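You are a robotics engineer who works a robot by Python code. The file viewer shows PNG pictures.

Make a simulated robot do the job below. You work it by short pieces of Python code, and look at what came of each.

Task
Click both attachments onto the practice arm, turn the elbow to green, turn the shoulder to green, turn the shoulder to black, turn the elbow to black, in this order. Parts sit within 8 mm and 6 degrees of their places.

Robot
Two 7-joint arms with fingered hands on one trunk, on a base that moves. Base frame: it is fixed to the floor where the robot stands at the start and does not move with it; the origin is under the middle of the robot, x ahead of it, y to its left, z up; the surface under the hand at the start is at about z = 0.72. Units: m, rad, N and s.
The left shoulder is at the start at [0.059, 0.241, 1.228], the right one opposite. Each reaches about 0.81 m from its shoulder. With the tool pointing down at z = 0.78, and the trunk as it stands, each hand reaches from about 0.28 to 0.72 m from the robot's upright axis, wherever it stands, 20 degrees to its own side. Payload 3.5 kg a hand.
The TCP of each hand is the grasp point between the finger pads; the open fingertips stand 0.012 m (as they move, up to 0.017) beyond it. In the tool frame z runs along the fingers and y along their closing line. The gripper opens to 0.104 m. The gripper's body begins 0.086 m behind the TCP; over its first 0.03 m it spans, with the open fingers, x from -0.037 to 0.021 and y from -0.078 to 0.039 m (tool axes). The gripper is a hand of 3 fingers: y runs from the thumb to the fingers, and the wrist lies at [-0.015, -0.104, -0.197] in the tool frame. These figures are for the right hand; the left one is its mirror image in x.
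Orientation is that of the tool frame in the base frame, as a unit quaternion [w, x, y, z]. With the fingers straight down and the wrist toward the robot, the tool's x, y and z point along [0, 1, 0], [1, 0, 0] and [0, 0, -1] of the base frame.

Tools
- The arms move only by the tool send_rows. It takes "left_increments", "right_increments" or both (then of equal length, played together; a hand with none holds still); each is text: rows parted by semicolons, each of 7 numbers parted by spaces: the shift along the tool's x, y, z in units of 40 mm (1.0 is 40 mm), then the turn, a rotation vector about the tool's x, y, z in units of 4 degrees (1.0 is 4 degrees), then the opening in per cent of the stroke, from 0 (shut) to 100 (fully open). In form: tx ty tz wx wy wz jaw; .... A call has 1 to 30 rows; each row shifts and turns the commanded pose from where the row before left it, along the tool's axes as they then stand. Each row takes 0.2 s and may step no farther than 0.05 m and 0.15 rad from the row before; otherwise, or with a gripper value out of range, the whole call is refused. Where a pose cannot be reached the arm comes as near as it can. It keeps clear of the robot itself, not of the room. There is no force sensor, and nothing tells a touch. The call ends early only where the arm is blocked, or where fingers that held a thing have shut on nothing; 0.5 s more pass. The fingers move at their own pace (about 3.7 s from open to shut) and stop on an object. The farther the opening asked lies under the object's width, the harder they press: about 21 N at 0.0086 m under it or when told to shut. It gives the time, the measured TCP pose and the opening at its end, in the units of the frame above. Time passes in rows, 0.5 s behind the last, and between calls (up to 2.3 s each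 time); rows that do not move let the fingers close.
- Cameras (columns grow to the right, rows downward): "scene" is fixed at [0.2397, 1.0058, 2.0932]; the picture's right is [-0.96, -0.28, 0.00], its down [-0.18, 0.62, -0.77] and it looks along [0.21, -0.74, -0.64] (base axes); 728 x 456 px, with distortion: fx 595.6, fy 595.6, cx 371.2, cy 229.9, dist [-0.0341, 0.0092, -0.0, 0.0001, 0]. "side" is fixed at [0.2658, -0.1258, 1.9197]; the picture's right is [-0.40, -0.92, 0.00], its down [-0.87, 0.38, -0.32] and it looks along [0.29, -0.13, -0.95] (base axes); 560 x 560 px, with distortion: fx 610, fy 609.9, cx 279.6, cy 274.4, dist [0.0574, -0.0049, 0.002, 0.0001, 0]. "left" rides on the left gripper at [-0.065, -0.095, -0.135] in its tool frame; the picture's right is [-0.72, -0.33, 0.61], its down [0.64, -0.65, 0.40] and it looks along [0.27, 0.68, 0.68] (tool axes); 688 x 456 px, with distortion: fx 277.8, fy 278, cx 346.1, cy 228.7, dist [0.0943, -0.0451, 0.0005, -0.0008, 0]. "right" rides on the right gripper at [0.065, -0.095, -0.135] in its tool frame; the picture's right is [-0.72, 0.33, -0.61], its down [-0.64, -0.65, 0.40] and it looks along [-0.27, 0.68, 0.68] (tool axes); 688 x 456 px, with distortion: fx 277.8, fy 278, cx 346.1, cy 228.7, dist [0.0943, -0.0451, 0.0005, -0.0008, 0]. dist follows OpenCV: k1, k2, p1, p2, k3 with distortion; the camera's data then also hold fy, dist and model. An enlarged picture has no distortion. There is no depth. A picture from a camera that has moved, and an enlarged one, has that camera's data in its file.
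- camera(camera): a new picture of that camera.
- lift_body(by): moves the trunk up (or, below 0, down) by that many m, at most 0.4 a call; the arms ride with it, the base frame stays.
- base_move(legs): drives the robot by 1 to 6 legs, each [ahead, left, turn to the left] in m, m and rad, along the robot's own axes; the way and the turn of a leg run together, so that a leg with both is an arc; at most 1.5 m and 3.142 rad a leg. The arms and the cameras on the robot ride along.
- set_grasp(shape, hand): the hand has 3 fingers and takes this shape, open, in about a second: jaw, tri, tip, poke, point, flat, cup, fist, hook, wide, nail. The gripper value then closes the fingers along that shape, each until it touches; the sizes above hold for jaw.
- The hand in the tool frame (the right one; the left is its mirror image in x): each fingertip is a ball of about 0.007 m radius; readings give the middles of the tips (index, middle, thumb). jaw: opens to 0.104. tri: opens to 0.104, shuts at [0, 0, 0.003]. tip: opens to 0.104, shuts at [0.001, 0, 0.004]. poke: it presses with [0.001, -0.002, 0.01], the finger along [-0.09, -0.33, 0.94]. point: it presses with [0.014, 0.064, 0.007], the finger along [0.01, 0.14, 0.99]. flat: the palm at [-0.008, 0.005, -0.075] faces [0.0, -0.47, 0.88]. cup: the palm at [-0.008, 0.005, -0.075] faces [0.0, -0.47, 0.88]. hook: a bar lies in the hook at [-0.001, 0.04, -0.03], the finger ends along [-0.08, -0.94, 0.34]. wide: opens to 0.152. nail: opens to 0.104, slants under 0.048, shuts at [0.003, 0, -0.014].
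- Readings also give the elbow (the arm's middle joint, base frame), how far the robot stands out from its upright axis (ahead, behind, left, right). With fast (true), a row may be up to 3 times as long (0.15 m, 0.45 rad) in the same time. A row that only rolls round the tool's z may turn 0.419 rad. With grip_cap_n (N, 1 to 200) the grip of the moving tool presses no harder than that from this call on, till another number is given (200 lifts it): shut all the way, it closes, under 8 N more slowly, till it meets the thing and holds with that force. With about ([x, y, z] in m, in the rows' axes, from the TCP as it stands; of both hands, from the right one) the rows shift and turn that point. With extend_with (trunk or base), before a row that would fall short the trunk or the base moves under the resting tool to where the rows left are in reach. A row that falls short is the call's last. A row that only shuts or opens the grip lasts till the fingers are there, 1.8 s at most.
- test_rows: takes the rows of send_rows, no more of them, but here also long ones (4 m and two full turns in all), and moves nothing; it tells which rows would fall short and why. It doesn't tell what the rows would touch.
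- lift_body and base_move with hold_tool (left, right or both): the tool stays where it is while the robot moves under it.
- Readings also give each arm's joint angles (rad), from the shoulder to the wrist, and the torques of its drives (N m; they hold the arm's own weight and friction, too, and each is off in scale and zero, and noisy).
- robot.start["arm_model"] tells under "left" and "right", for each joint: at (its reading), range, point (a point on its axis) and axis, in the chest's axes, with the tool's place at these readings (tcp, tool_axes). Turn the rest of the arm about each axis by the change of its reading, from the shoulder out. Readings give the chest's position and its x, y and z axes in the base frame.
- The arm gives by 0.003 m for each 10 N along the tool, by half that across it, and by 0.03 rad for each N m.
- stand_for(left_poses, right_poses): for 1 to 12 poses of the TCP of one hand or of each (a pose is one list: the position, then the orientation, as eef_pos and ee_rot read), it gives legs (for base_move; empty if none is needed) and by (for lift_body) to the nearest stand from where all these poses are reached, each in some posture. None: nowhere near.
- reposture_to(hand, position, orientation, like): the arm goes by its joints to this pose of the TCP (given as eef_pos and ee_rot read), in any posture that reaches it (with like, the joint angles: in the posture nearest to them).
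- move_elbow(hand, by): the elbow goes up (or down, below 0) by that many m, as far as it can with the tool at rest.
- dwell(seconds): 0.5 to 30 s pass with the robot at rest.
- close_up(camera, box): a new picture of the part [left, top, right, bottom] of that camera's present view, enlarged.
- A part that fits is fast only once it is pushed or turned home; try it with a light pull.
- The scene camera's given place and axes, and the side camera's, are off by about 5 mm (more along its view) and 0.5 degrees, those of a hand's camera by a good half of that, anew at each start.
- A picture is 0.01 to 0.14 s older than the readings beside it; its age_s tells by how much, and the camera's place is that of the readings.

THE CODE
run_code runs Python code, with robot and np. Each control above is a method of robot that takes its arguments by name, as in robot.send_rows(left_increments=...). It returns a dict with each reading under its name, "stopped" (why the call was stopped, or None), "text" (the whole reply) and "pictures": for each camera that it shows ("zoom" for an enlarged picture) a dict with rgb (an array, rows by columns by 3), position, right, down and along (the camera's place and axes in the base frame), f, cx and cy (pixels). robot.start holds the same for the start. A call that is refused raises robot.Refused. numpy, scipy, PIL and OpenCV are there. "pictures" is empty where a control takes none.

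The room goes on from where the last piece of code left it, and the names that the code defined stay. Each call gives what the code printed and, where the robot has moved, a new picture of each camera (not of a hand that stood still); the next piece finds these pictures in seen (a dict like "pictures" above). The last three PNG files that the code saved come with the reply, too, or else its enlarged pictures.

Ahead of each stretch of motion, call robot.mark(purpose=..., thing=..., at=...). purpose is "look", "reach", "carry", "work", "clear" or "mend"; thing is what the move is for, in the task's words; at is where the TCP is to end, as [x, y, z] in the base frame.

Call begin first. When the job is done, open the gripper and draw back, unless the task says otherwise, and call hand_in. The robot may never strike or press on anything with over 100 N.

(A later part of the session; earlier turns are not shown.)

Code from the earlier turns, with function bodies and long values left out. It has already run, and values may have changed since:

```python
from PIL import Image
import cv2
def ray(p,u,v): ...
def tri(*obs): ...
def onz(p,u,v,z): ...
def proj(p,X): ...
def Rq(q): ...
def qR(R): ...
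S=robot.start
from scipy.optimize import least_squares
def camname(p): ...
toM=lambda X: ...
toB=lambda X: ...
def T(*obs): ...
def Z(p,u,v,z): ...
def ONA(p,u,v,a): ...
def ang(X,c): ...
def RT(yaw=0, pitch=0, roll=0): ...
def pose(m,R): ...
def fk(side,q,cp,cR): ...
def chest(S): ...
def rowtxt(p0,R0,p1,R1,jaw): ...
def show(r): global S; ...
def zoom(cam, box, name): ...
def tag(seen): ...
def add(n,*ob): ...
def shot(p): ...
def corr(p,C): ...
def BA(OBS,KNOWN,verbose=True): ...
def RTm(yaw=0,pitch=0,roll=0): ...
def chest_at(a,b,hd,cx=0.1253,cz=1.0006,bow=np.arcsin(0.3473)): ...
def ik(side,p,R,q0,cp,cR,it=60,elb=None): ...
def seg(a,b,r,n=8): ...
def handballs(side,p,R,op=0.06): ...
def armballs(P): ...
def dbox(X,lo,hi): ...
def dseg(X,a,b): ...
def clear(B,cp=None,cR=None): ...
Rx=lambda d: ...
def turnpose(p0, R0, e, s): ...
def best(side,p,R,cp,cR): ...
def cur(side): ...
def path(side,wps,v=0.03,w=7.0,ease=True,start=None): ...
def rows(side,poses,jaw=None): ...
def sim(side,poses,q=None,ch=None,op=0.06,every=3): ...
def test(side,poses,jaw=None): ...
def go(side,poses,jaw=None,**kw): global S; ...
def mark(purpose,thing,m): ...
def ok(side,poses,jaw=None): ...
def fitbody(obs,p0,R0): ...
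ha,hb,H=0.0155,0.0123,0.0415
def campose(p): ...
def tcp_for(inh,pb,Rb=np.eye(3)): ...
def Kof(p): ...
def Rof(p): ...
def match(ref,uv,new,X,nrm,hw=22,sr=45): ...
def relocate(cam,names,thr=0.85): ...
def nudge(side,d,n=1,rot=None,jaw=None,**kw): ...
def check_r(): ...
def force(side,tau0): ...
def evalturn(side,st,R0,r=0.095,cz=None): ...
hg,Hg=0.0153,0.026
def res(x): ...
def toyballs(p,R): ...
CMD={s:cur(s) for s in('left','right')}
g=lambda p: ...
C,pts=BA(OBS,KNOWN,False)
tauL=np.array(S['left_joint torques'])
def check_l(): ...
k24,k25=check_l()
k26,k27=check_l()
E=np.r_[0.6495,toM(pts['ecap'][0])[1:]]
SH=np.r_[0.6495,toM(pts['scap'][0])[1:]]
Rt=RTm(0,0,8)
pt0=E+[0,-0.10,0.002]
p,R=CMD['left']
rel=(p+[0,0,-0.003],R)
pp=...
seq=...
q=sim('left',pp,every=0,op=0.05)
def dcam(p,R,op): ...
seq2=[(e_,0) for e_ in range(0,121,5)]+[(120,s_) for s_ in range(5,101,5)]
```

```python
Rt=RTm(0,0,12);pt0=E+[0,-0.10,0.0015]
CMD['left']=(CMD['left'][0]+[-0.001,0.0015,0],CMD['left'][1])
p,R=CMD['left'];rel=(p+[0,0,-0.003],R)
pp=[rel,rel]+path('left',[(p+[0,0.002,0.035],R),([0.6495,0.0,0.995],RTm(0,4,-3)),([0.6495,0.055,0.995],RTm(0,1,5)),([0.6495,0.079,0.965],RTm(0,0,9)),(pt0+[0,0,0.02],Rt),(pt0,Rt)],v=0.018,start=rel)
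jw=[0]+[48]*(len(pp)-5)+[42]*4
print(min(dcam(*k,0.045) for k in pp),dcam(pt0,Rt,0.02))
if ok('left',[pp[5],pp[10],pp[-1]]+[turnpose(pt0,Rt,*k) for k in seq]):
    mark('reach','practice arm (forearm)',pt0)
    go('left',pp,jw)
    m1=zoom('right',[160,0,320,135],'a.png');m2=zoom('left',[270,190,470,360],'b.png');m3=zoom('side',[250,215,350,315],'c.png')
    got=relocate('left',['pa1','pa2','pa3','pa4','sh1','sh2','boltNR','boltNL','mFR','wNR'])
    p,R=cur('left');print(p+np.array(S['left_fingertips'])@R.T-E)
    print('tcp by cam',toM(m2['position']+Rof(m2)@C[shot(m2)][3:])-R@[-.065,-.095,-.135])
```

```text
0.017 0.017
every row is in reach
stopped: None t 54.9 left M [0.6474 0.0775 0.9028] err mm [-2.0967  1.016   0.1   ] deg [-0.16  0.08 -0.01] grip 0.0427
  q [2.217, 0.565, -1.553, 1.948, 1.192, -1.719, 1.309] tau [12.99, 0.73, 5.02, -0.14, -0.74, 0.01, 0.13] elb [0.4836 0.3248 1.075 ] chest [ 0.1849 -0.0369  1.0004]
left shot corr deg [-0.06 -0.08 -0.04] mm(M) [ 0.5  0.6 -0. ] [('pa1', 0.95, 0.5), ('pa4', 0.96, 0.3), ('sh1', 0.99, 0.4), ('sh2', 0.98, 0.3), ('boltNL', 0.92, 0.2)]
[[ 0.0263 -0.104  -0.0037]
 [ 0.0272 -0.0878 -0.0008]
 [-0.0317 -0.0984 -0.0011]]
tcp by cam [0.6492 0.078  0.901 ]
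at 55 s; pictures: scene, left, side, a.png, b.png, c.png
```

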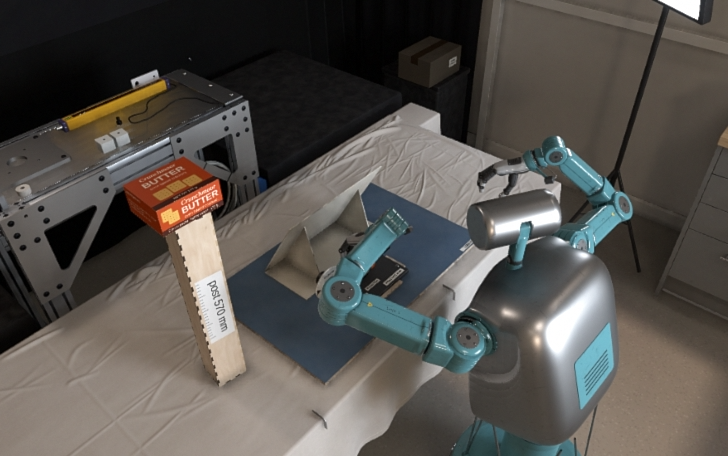

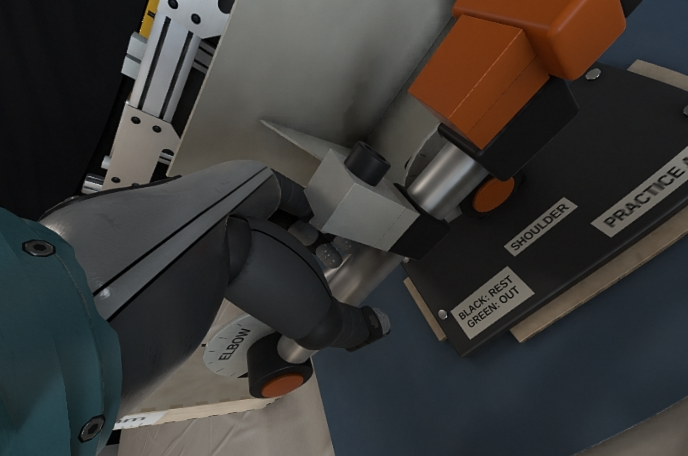

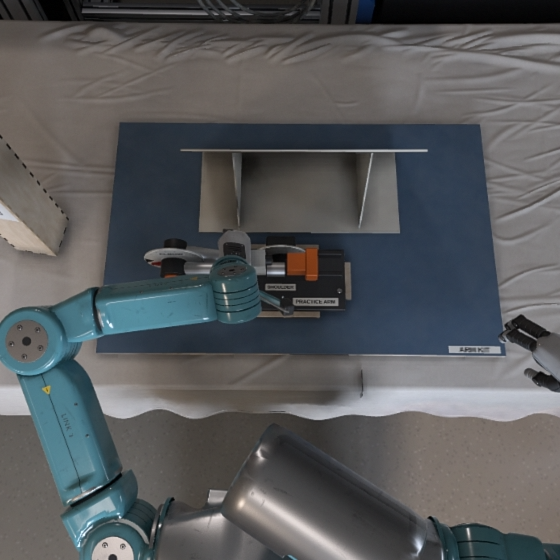

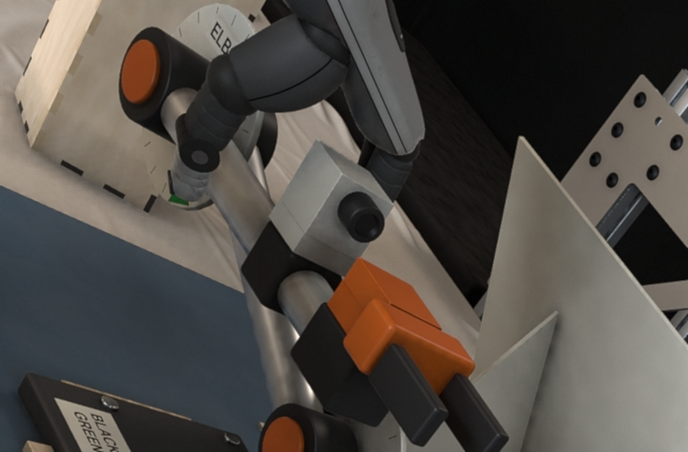

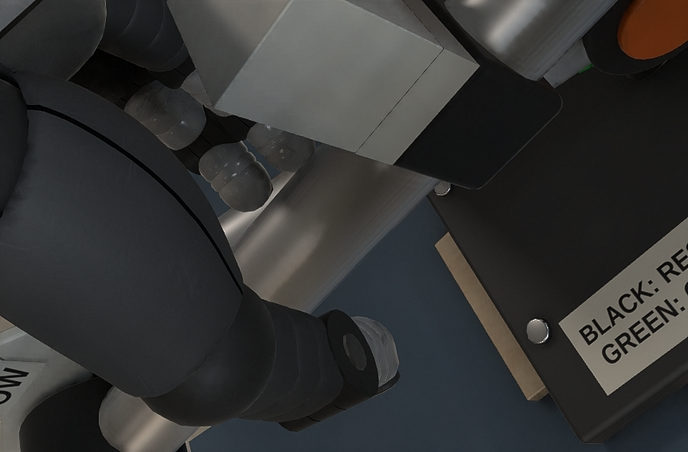

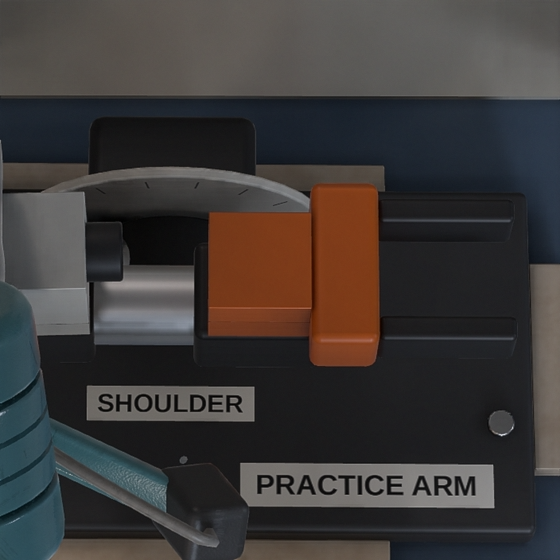

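```python
tau_free=np.array(S['left_joint torques'])
CMD['left']=(np.array([0.6487,0.0775,0.9020]),CMD['left'][1])
G0=(CMD['left'][0]+[0.0015,0,0],CMD['left'][1])
mark('reach','practice arm (forearm)',G0[0])
go('left',[G0,G0],[36,0]);force('left',tau_free);print(S['left_fingertips'])
m4=zoom('left',[230,0,630,300],None)
def arc(a,b,step=5.0):
    d=max(abs(b[0]-a[0]),abs(b[1]-a[1]));n=max(int(np.ceil(d/step)),1)
    sp=np.r_[0.35,0.7,np.ones(n-2),0.65,0.3] if n>=3 else np.ones(n)
    s=np.cumsum(sp)/sp.sum()
    return [turnpose(*G0,a[0]+(b[0]-a[0])*k,a[1]+(b[1]-a[1])*k) for k in s]
mark('work','elbow',turnpose(*G0,120,0)[0])
go('left',arc((0,0),(25,0)));print(S['left_fingertips'])
m5=zoom('left',[230,0,630,300],'a.png');m6=zoom('right',[150,0,330,190],'b.png')
Image.fromarray(m4['rgb']).save('c.png')
```

```text
stopped: None t 57.1 left M [0.6511 0.0769 0.9026] err mm [ 0.9372 -0.5625  0.6   ] deg [ 0.23 -0.16 -0.14] grip 0.0171
  q [2.217, 0.56, -1.555, 1.941, 1.183, -1.719, 1.304] tau [12.76, 0.22, 5.02, -0.73, -0.72, 0.04, 0.2] elb [0.4856 0.3206 1.0732] chest [ 0.1851 -0.0369  1.0004]
force by hand (M) [ 1.7 -1.2 -0.9]
[[-0.0056, 0.0133, 0.0043], [0.0113, 0.0135, 0.0042], [0.0001, -0.02, 0.004]]
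stopped: None t 59.5 left M [0.6505 0.0868 0.9444] err mm [ 0.3151 -0.2906  0.6494] deg [ 0.39 -0.   -0.12] grip 0.0165
  q [2.164, 0.829, -1.365, 2.002, 1.323, -1.459, 1.318] tau [15.99, -1.92, 8.68, -1.4, -1.46, 1.77, 0.43] elb [0.4504 0.3931 1.0505] chest [ 0.1857 -0.0373  0.9999]
[[-0.0056, 0.0133, 0.0043], [0.0095, 0.0141, 0.0038], [0.0001, -0.02, 0.004]]
at 59 s; pictures: scene, left, side, a.png, b.png, c.png
```

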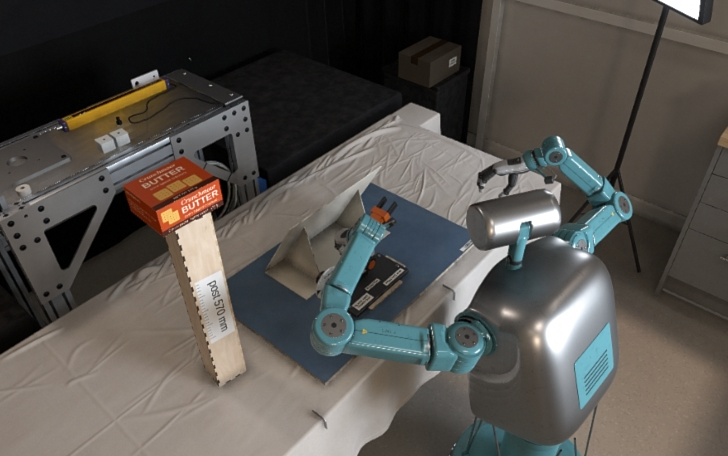

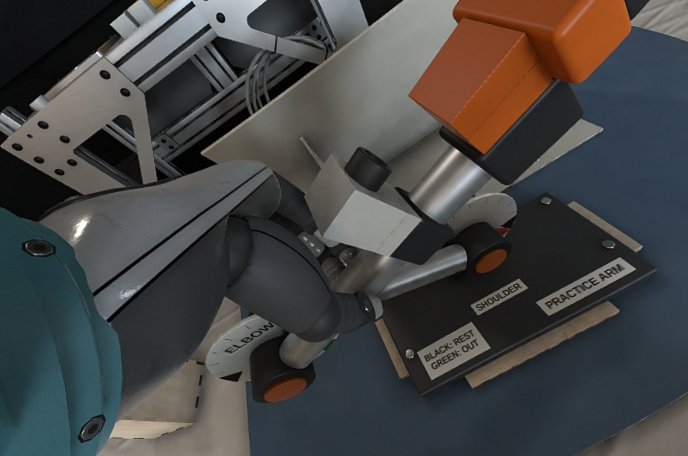

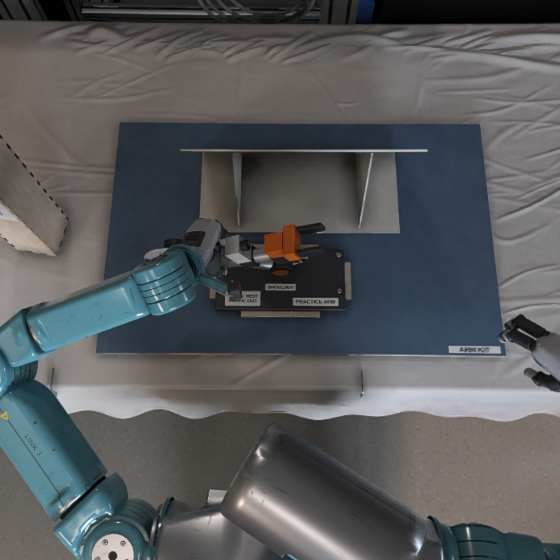

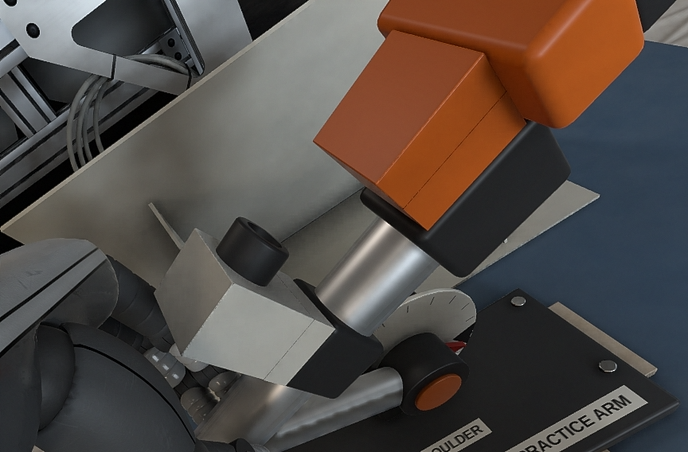

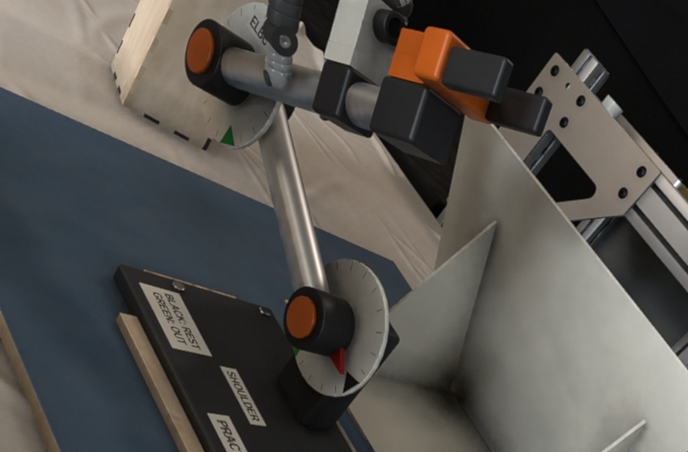

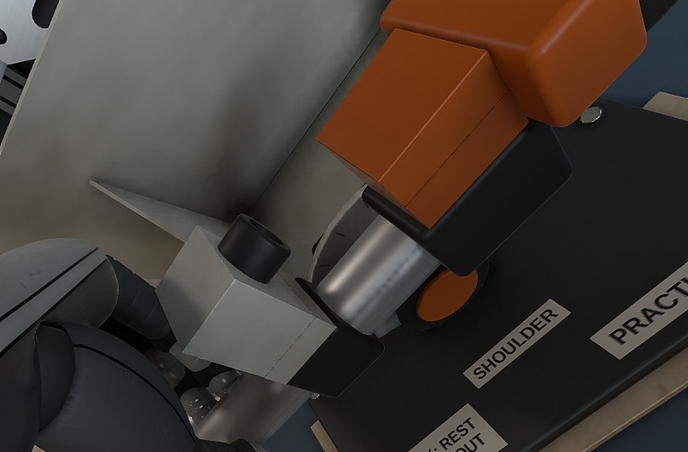

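```python
pp=arc((25,0),(120,0))
if ok('left',pp):
    mark('work','elbow',pp[-1][0])
    go('left',pp);print(S['left_fingertips'])
    m7=zoom('left',[230,0,630,300],'a.png');m8=zoom('right',[150,0,264,76],'b.png');m9=zoom('left',[190,300,400,456],'c.png')
```

```text
every row is in reach
stopped: None t 64.4 left M [0.6507 0.2237 0.9891] err mm [ 0.5337 -2.9044  2.5915] deg [ 0.33 -0.06  0.39] grip 0.0161
  q [0.463, 1.098, 0.009, 1.859, 2.796, -0.559, 0.25] tau [11.07, 10.72, 8.48, 2.5, 1.69, 0.7, 0.35] elb [0.2775 0.469  0.8611] chest [ 0.185  -0.0377  1.0009]
[[-0.0056, 0.0133, 0.0043], [0.0126, 0.0139, 0.0036], [0.0007, -0.019, 0.0029]]
at 64 s; pictures: scene, left, side, a.png, b.png, c.png
```

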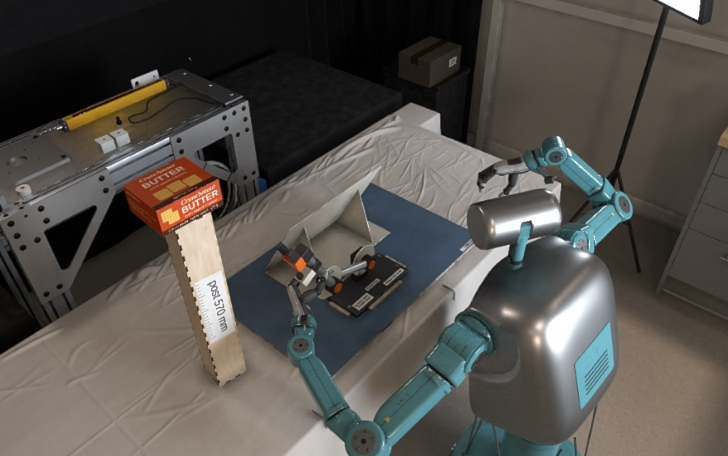

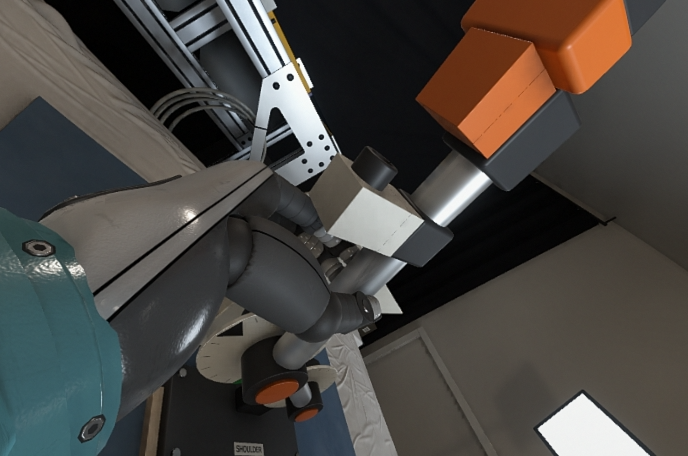

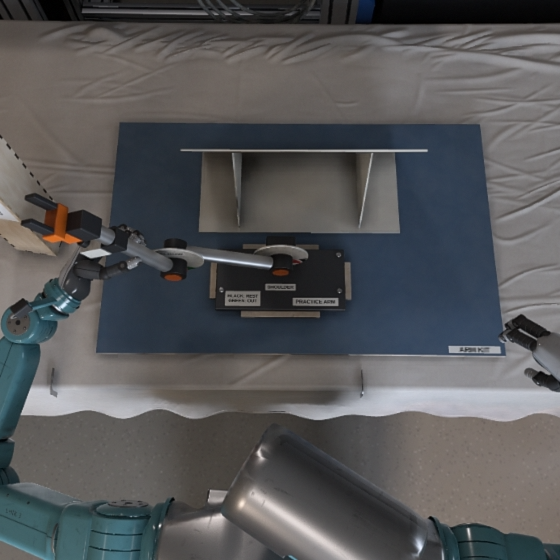

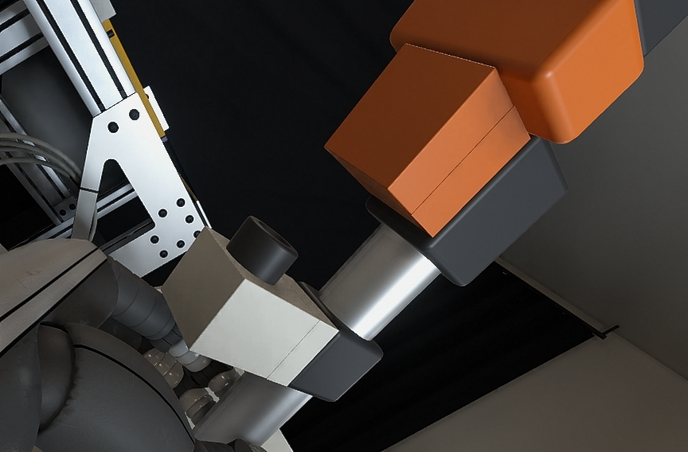

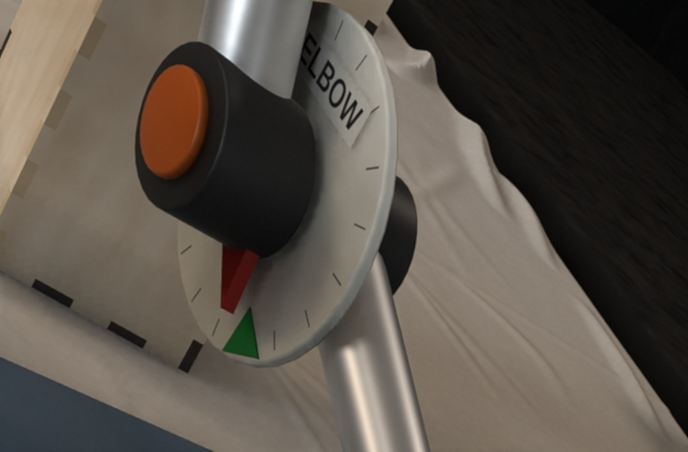

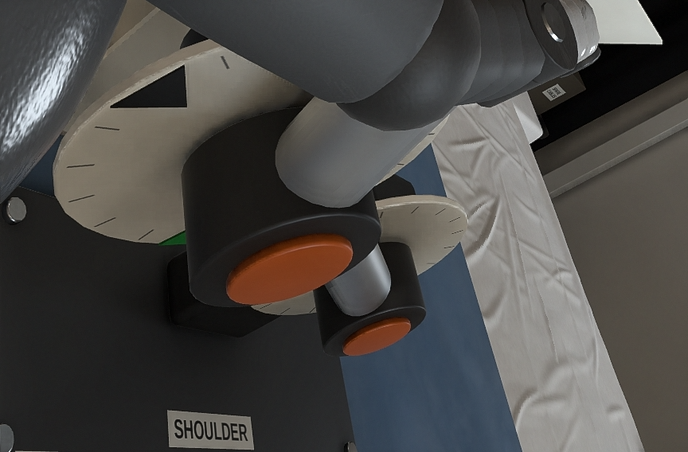

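```python
FP={'g1':[0.6495+hg,-0.0387+hg,0.9447],'g2':[0.6495-hg,-0.0387+hg,0.9447],'g3':[0.6495-hg,-0.0387-hg,0.9447],'g4':[0.6495+hg,-0.0387-hg,0.9447],'g2b':[0.6495-hg,-0.0387+hg,0.9187],
    'cNL':[0.6495-ha,0.0263+hb,0.9587],'cNR':[0.6495-ha,0.0263-hb,0.9587],'cFL':[0.6495+ha,0.0263+hb,0.9587],'cFR':[0.6495+ha,0.0263-hb,0.9587],'cNLb':[0.6495-ha,0.0263+hb,0.9172],'cNRb':[0.6495-ha,0.0263-hb,0.9172],
    'ecap':[0.6338,E[1],E[2]]}
FP={k:np.array(v) for k,v in FP.items()}
def fp(n,e,s): return turnpose(FP[n],np.eye(3),e,s)[0]
def overlay(cam,e,s,name,names=None,pad=10):
    names=names or list(FP);X=toB([fp(n,e,s) for n in names])
    full=dict(robot.camera(camera=cam)['pictures'][cam]);full['cam']=cam;uv=proj(corr(full,C),X);h,w=full['rgb'].shape[:2]
    z=zoom(cam,[max(0,uv[:,0].min()-pad),max(0,uv[:,1].min()-pad),min(w,uv[:,0].max()+pad),min(h,uv[:,1].max()+pad)],None)
    im=z['rgb'].copy();uv=proj(corr(z,C),X)
    for k in uv: cv2.circle(im,(int(round(k[0])),int(round(k[1]))),2,(0,255,255),-1)
    Image.fromarray(im).save(name);print(cam,{n:tuple(int(round(j)) for j in k) for n,k in zip(names,uv)});return z
def fitang(obs,e0,s0):
    def res(x):
        r=[]
        for p,n,uv in obs:
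            o,d=ray(corr(p,C),*uv);Y=toB(fp(n,*x))-o;r+=list((Y-d*(d@Y))*1000)
        return np.array(r)
    s=least_squares(res,[e0,s0]);print('elbow, shoulder',s.x,'res',np.linalg.norm(s.fun.reshape(-1,3),axis=1).round(1));return s.x
n1=overlay('side',120,0,'a.png');n2=overlay('scene',120,0,'b.png')
Ek=ONA(m8,171,122,0.6338);print(ang(ONA(m8,250,306,0.6655),Ek),ang(ONA(m8,231,314,0.6625),Ek),ang(ONA(m8,221,309,0.6585),Ek))
```

```text
side {'g1': (112, 195), 'g2': (103, 268), 'g3': (40, 242), 'g4': (50, 167), 'g2b': (151, 255), 'cNL': (198, 322), 'cNR': (152, 304), 'cFL': (205, 252), 'cFR': (160, 233), 'cNLb': (272, 305), 'cNRb': (226, 286), 'ecap': (522, 394)}
scene {'g1': (153, 156), 'g2': (238, 210), 'g3': (185, 167), 'g4': (100, 113), 'g2b': (297, 125), 'cNL': (309, 337), 'cNR': (270, 306), 'cFL': (226, 284), 'cFR': (185, 252), 'cNLb': (400, 206), 'cNRb': (361, 173), 'ecap': (629, 330)}
(-120.0, 0.0351) (-114.7, 0.0395) (-116.9, 0.0397)
at 64 s; pictures: a.png, b.png
```

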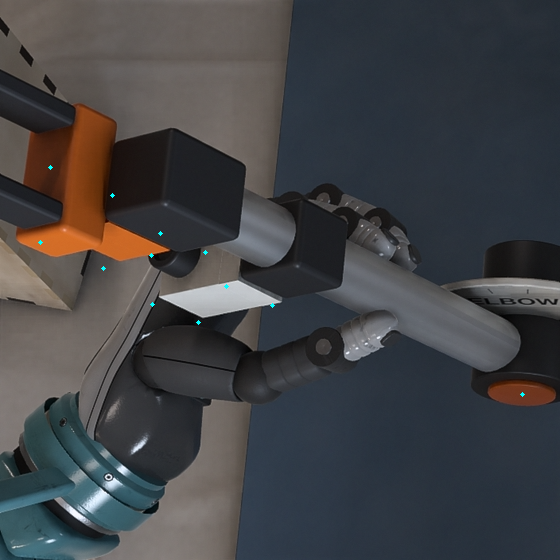

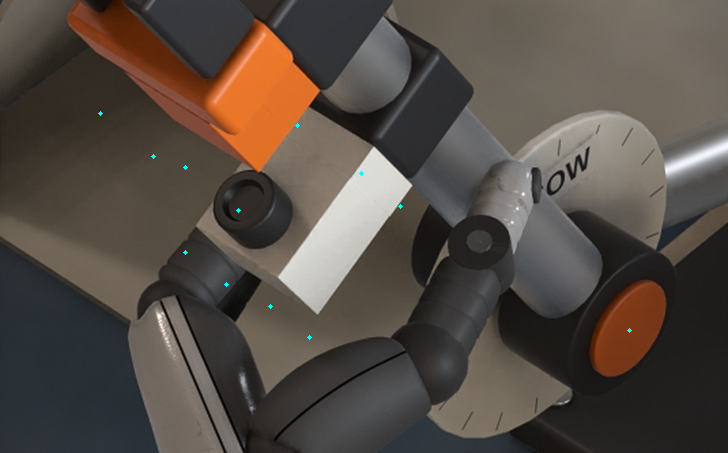

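```python
x=fitang([(n1,'cNL',(205,317)),(n1,'cNR',(160,297)),(n1,'cNLb',(281,301)),(n1,'ecap',(522,394)),(n2,'g2',(259,171)),(n2,'g2b',(320,90)),(n2,'cNL',(318,314)),(n2,'cNR',(278,279)),(n2,'cNLb',(412,185)),(n2,'cNRb',(374,148)),(n2,'ecap',(630,329))],120,0)
eG=120+(120-x[0])
print(eG)
if 0<eG-120<6:
    pp=arc((120,0),(eG,0),2)
    if ok('left',pp):
        mark('work','elbow',pp[-1][0]);go('left',pp)
        n1=overlay('side',120,0,'a.png');n2=overlay('scene',120,0,'b.png');m8=zoom('right',[150,0,264,76],'c.png')
```

```text
elbow, shoulder [117.4746   0.1257] res [0.3 0.5 0.5 0.3 1.3 1.  0.6 1.3 0.4 0.9 0.1]
122.52538395526561
every row is in reach
stopped: None t 65.2 left M [0.6499 0.2262 0.9886] err mm [-0.3276 -4.1531  4.3852] deg [ 0.62 -0.15  0.45] grip 0.0163
  q [0.452, 1.031, 0.047, 1.852, 2.735, -0.578, 0.298] tau [10.76, 10.91, 8.84, 3.12, 1.6, 1.03, 0.38] elb [0.2777 0.4579 0.8448] chest [ 0.185  -0.0377  1.0009]
side {'g1': (112, 195), 'g2': (103, 268), 'g3': (40, 242), 'g4': (50, 167), 'g2b': (151, 255), 'cNL': (198, 322), 'cNR': (152, 304), 'cFL': (205, 252), 'cFR': (160, 233), 'cNLb': (272, 305), 'cNRb': (226, 286), 'ecap': (522, 394)}
scene {'g1': (153, 156), 'g2': (238, 210), 'g3': (185, 167), 'g4': (100, 113), 'g2b': (297, 125), 'cNL': (309, 337), 'cNR': (270, 306), 'cFL': (226, 284), 'cFR': (185, 252), 'cNLb': (400, 206), 'cNRb': (361, 173), 'ecap': (629, 330)}
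at 65 s; pictures: scene, side, a.png, b.png, c.png
```

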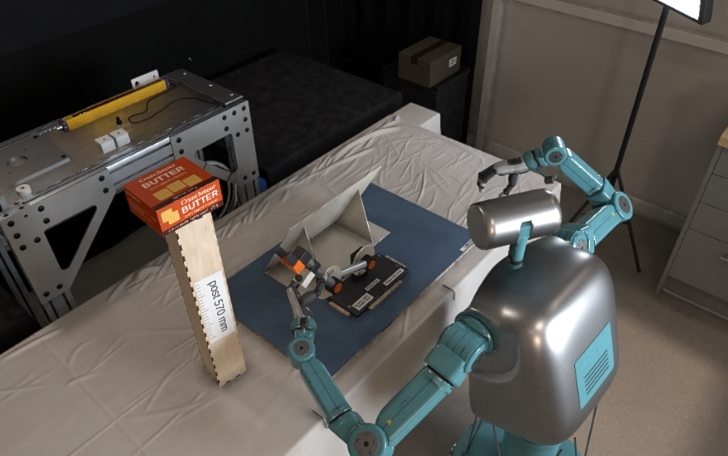

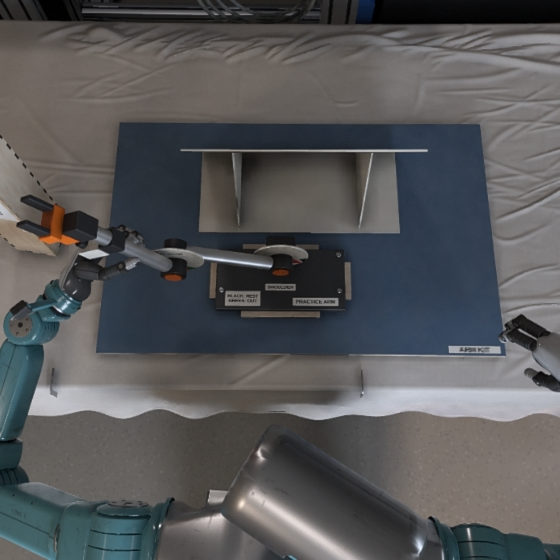

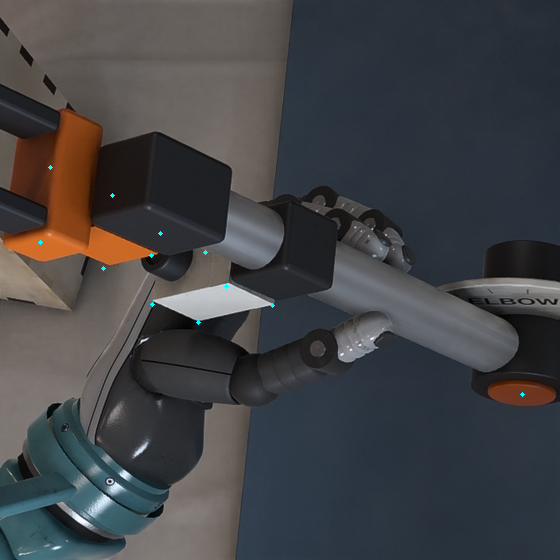

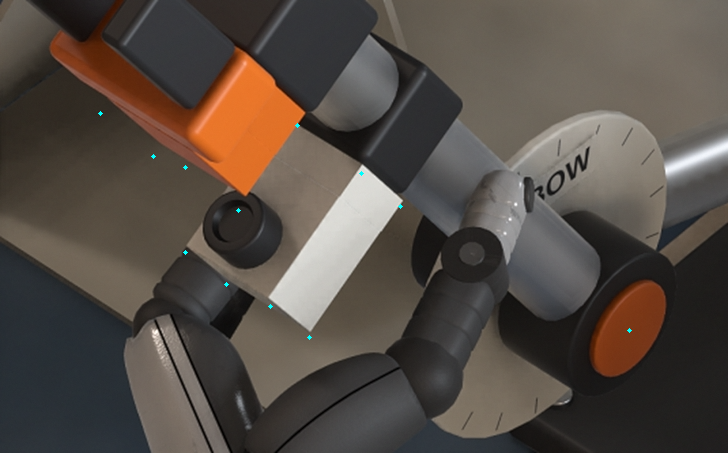

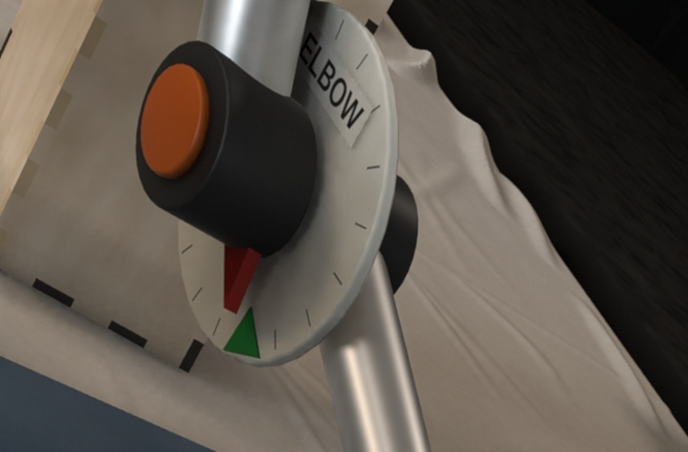

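```python
robot.dwell(seconds=1.0)
pp=arc((eG,0),(121.5,24),4)
if ok('left',pp):
    mark('work','shoulder',turnpose(*G0,120,100)[0]);go('left',pp);print(S['left_fingertips'])
    n1=overlay('side',120,24,'a.png');n2=overlay('scene',120,24,'b.png');m8=zoom('right',[130,0,330,240],'c.png')
```

```text
every row is in reach
stopped: None t 68.1 left M [0.6508 0.1452 1.0698] err mm [ 0.5685 -0.9128  0.0695] deg [0.51 0.11 0.01] grip 0.0163
  q [1.295, 1.265, -0.548, 1.984, 2.018, -0.571, 1.117] tau [13.14, 4.53, 7.79, 1.13, 0.86, 2.72, 0.51] elb [0.3375 0.4777 0.9537] chest [ 0.1851 -0.0372  1.0007]
[[-0.0064, 0.0128, 0.0036], [0.0125, 0.0125, 0.0045], [0.0007, -0.019, 0.0029]]
side {'g1': (126, 113), 'g2': (115, 228), 'g3': (70, 174), 'g4': (82, 55), 'g2b': (221, 224), 'cNL': (145, 330), 'cNR': (112, 293), 'cFL': (155, 220), 'cFR': (122, 180), 'cNLb': (302, 325), 'cNRb': (273, 287), 'ecap': (491, 505)}
scene {'g1': (286, 114), 'g2': (338, 142), 'g3': (329, 89), 'g4': (276, 61), 'g2b': (379, 108), 'cNL': (334, 263), 'cNR': (327, 223), 'cFL': (283, 234), 'cFR': (275, 194), 'cNLb': (397, 208), 'cNRb': (391, 169), 'ecap': (452, 397)}
at 68 s; pictures: scene, left, side, a.png, b.png, c.png
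```

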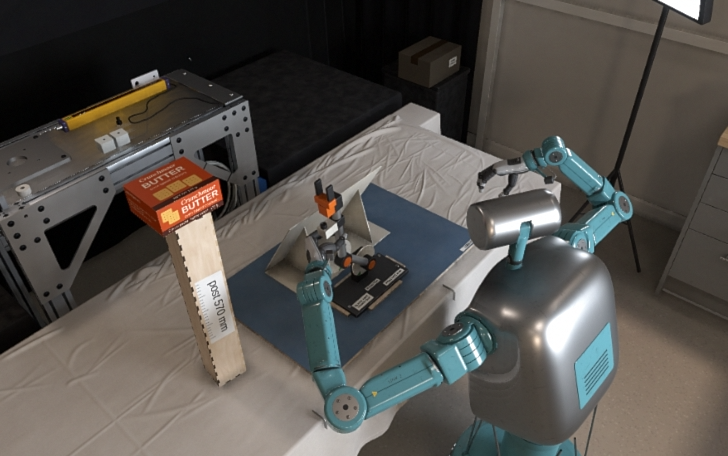

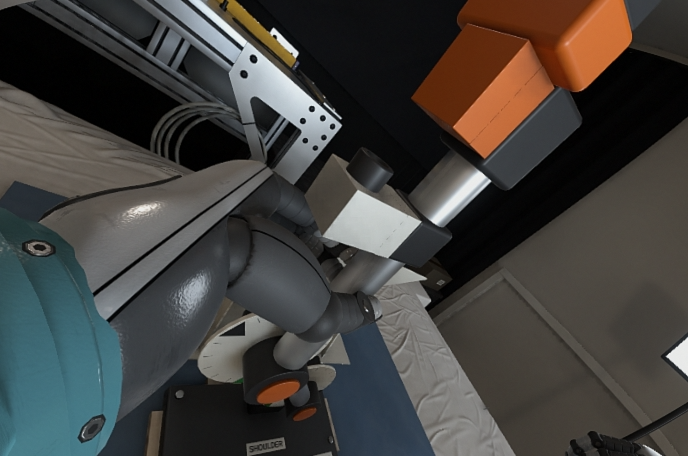

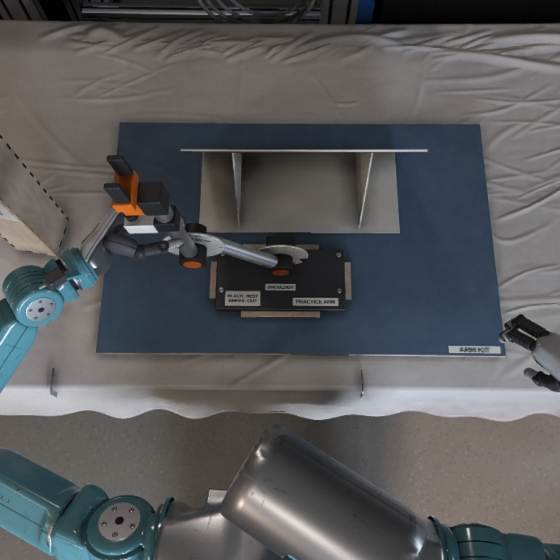

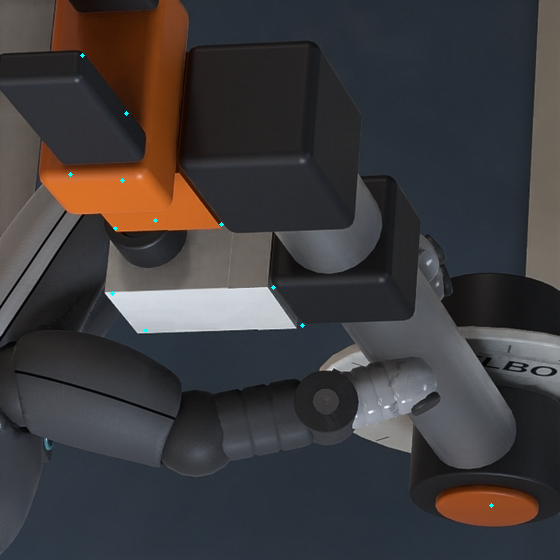

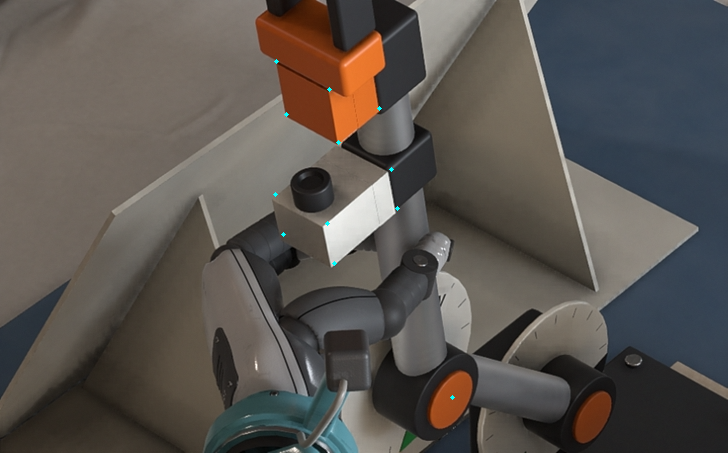

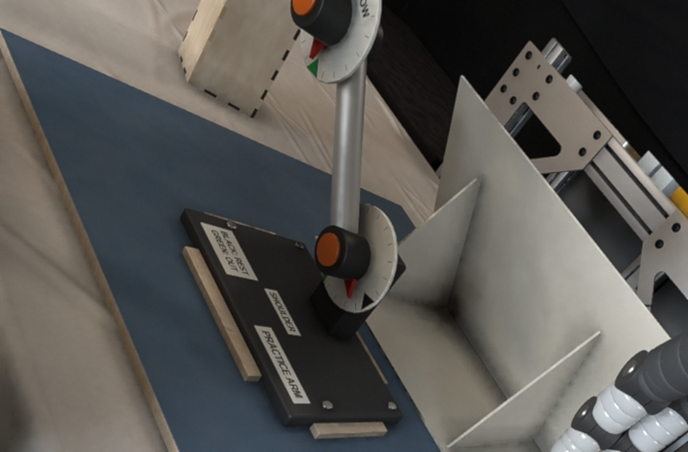

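```python
pp=arc((121.5,24),(121.5,100.4),4)
sim('left',pp,every=0,op=0.02)
if ok('left',pp):
    mark('work','shoulder',pp[-1][0]);go('left',pp);print(S['left_fingertips'])
    n1=overlay('side',120,100,'a.png');n2=overlay('scene',120,100,'b.png');m8=zoom('right',[190,0,430,200],'c.png')
```

```text
{}
every row is in reach
stopped: None t 72.8 left M [ 0.6509 -0.2044  1.0444] err mm [0.7477 0.1161 2.6589] deg [ 0.26 -0.12 -0.04] grip 0.016
  q [2.466, -0.237, -1.449, 0.927, 1.422, -1.543, 1.293] tau [17.0, 2.91, 6.49, -0.32, -0.88, 3.09, 0.64] elb [0.4565 0.0916 1.1418] chest [ 0.1851 -0.0353  0.9998]
[[-0.0064, 0.0128, 0.0036], [0.0118, 0.0137, 0.0037], [0.0007, -0.019, 0.0029]]
side {'g1': (448, 211), 'g2': (455, 275), 'g3': (528, 266), 'g4': (521, 201), 'g2b': (458, 296), 'cNL': (306, 282), 'cNR': (364, 274), 'cFL': (301, 217), 'cFR': (358, 210), 'cNLb': (318, 314), 'cNRb': (373, 308), 'ecap': (34, 360)}
scene {'g1': (398, 88), 'g2': (442, 107), 'g3': (472, 70), 'g4': (428, 52), 'g2b': (448, 136), 'cNL': (377, 166), 'cNR': (402, 136), 'cFL': (332, 147), 'cFR': (357, 117), 'cNLb': (388, 213), 'cNRb': (412, 183), 'ecap': (253, 402)}
at 73 s; pictures: scene, left, side, a.png, b.png, c.png
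```

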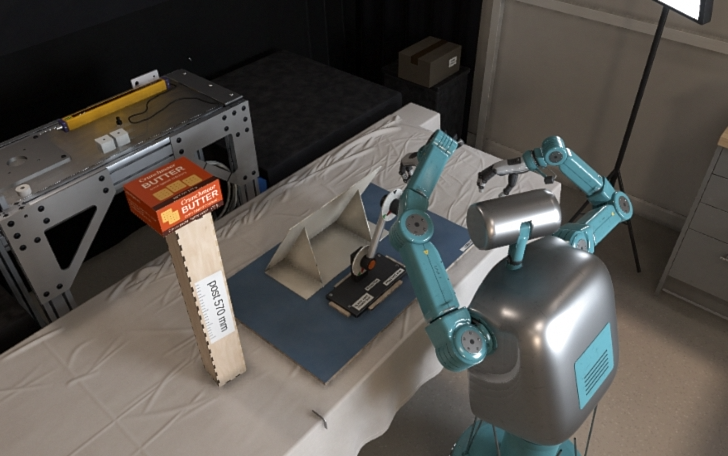

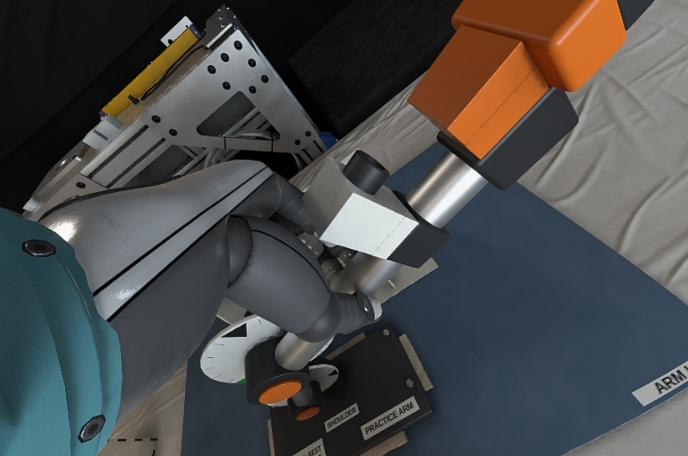

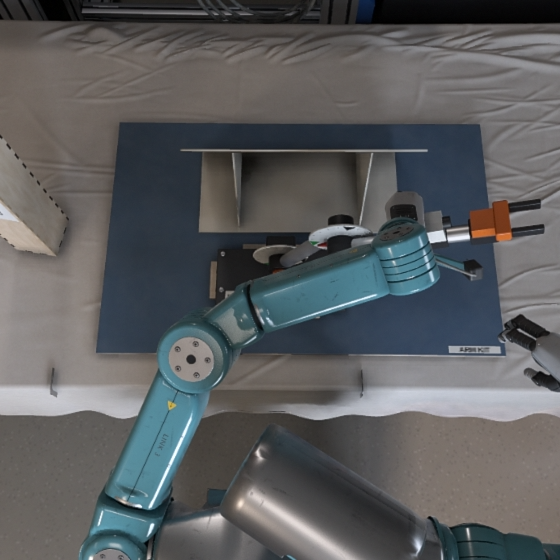

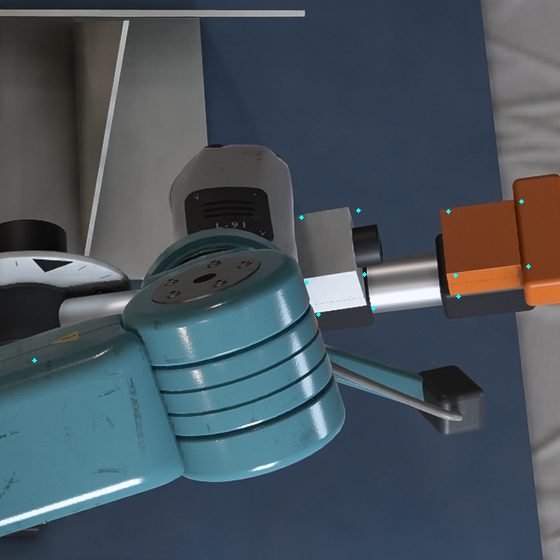

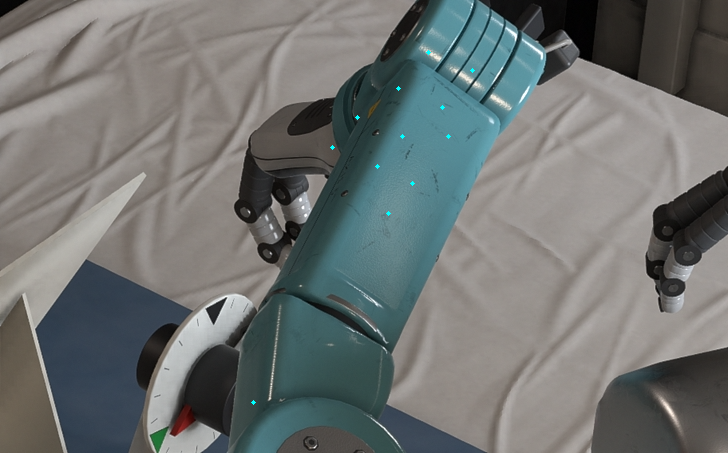

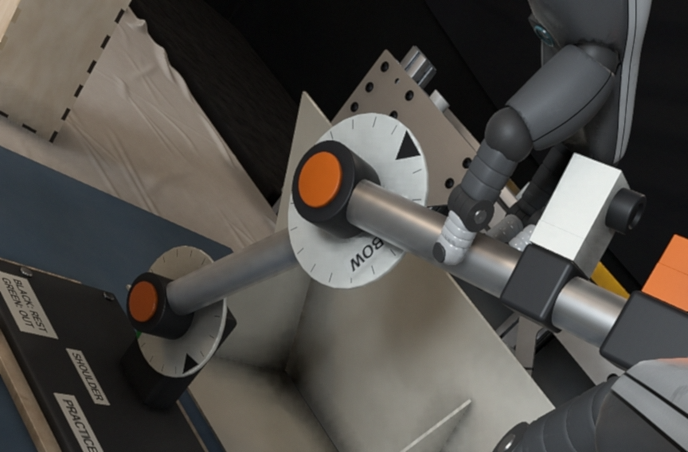

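```python
got=relocate('right',['pa1','pa2','pa3','pa4','sh1','sh2','boltNR','boltNL','wtop','scap'])
x=fitang([(n1,'g1',(440,209)),(n1,'g2',(447,273)),(n1,'g2b',(451,295)),(n1,'cNR',(357,271)),(n1,'cFR',(350,207)),(m8,'ecap',(319,180)),(m8,'cNL',(574,152)),(m8,'cNR',(623,171)),(m8,'cNLb',(530,241)),(m8,'cNRb',(574,262)),(m8,'g2',(675,235))],120,100)
m10=zoom('scene',[335,180,425,290],'a.png');m11=zoom('scene',[342,242,392,284],'b.png')
```

```text
right shot corr deg [-0.03 -0.03 -0.01] mm(M) [-0.7 -0.3  0.1] [('pa1', 0.99, 0.1), ('pa2', 0.99, 0.2), ('pa3', 1.0, 0.1), ('pa4', 0.99, 0.5), ('sh1', 0.99, 0.9), ('sh2', 0.99, 0.1), ('boltNR', 0.98, 0.1), ('boltNL', 0.98, 0.3), ('wtop', 0.99, 0.1), ('scap', 0.98, 0.2)]
elbow, shoulder [119.9894  99.1164] res [1.  0.9 1.2 0.6 0.4 1.  1.6 2.1 1.  1.6 1.1]
at 73 s; pictures: a.png, b.png
```

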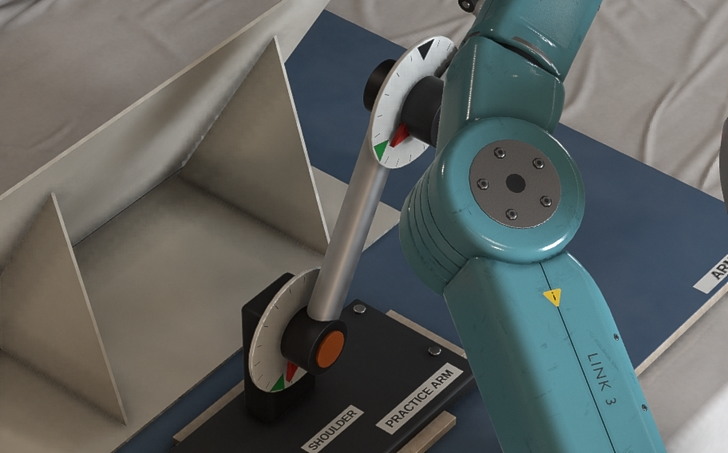

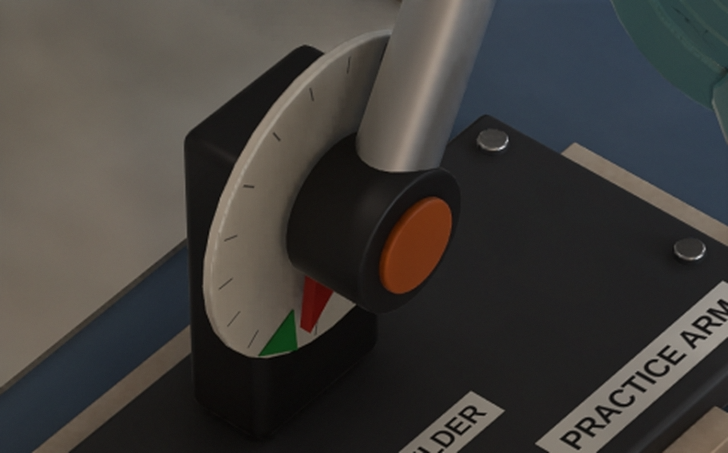

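```python
robot.dwell(seconds=1.0)
pp=arc((121.5,100.4),(120,-0.4),4)
print(len(pp))
if ok('left',pp):
    mark('work','shoulder',pp[-1][0]);go('left',pp);print(S['left_fingertips'])
    n1=overlay('side',120,0,'a.png');n2=overlay('scene',120,0,'b.png');m8=zoom('right',[140,0,300,185],'c.png')
```

```text
28
every row is in reach
stopped: None t 79.8 left M [0.6498 0.2282 0.9906] err mm [-0.4497  0.5116  5.7572] deg [ 0.1  -0.47  0.09] grip 0.0165
  q [0.461, 1.077, 0.033, 1.85, 2.772, -0.579, 0.272] tau [5.87, 9.82, 3.17, 4.62, -0.17, -0.82, -0.2] elb [0.2766 0.4611 0.8545] chest [ 0.1863 -0.0375  0.9994]
[[-0.0056, 0.0131, 0.0047], [0.0108, 0.014, 0.0044], [-0.0013, -0.0193, 0.0024]]
side {'g1': (112, 195), 'g2': (103, 268), 'g3': (40, 242), 'g4': (50, 167), 'g2b': (151, 255), 'cNL': (198, 322), 'cNR': (152, 304), 'cFL': (205, 252), 'cFR': (160, 233), 'cNLb': (272, 305), 'cNRb': (226, 286), 'ecap': (522, 394)}
scene {'g1': (153, 156), 'g2': (238, 210), 'g3': (185, 167), 'g4': (100, 113), 'g2b': (297, 125), 'cNL': (309, 337), 'cNR': (270, 306), 'cFL': (226, 284), 'cFR': (185, 252), 'cNLb': (400, 206), 'cNRb': (361, 173), 'ecap': (629, 330)}
at 80 s; pictures: scene, left, side, a.png, b.png, c.png
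```

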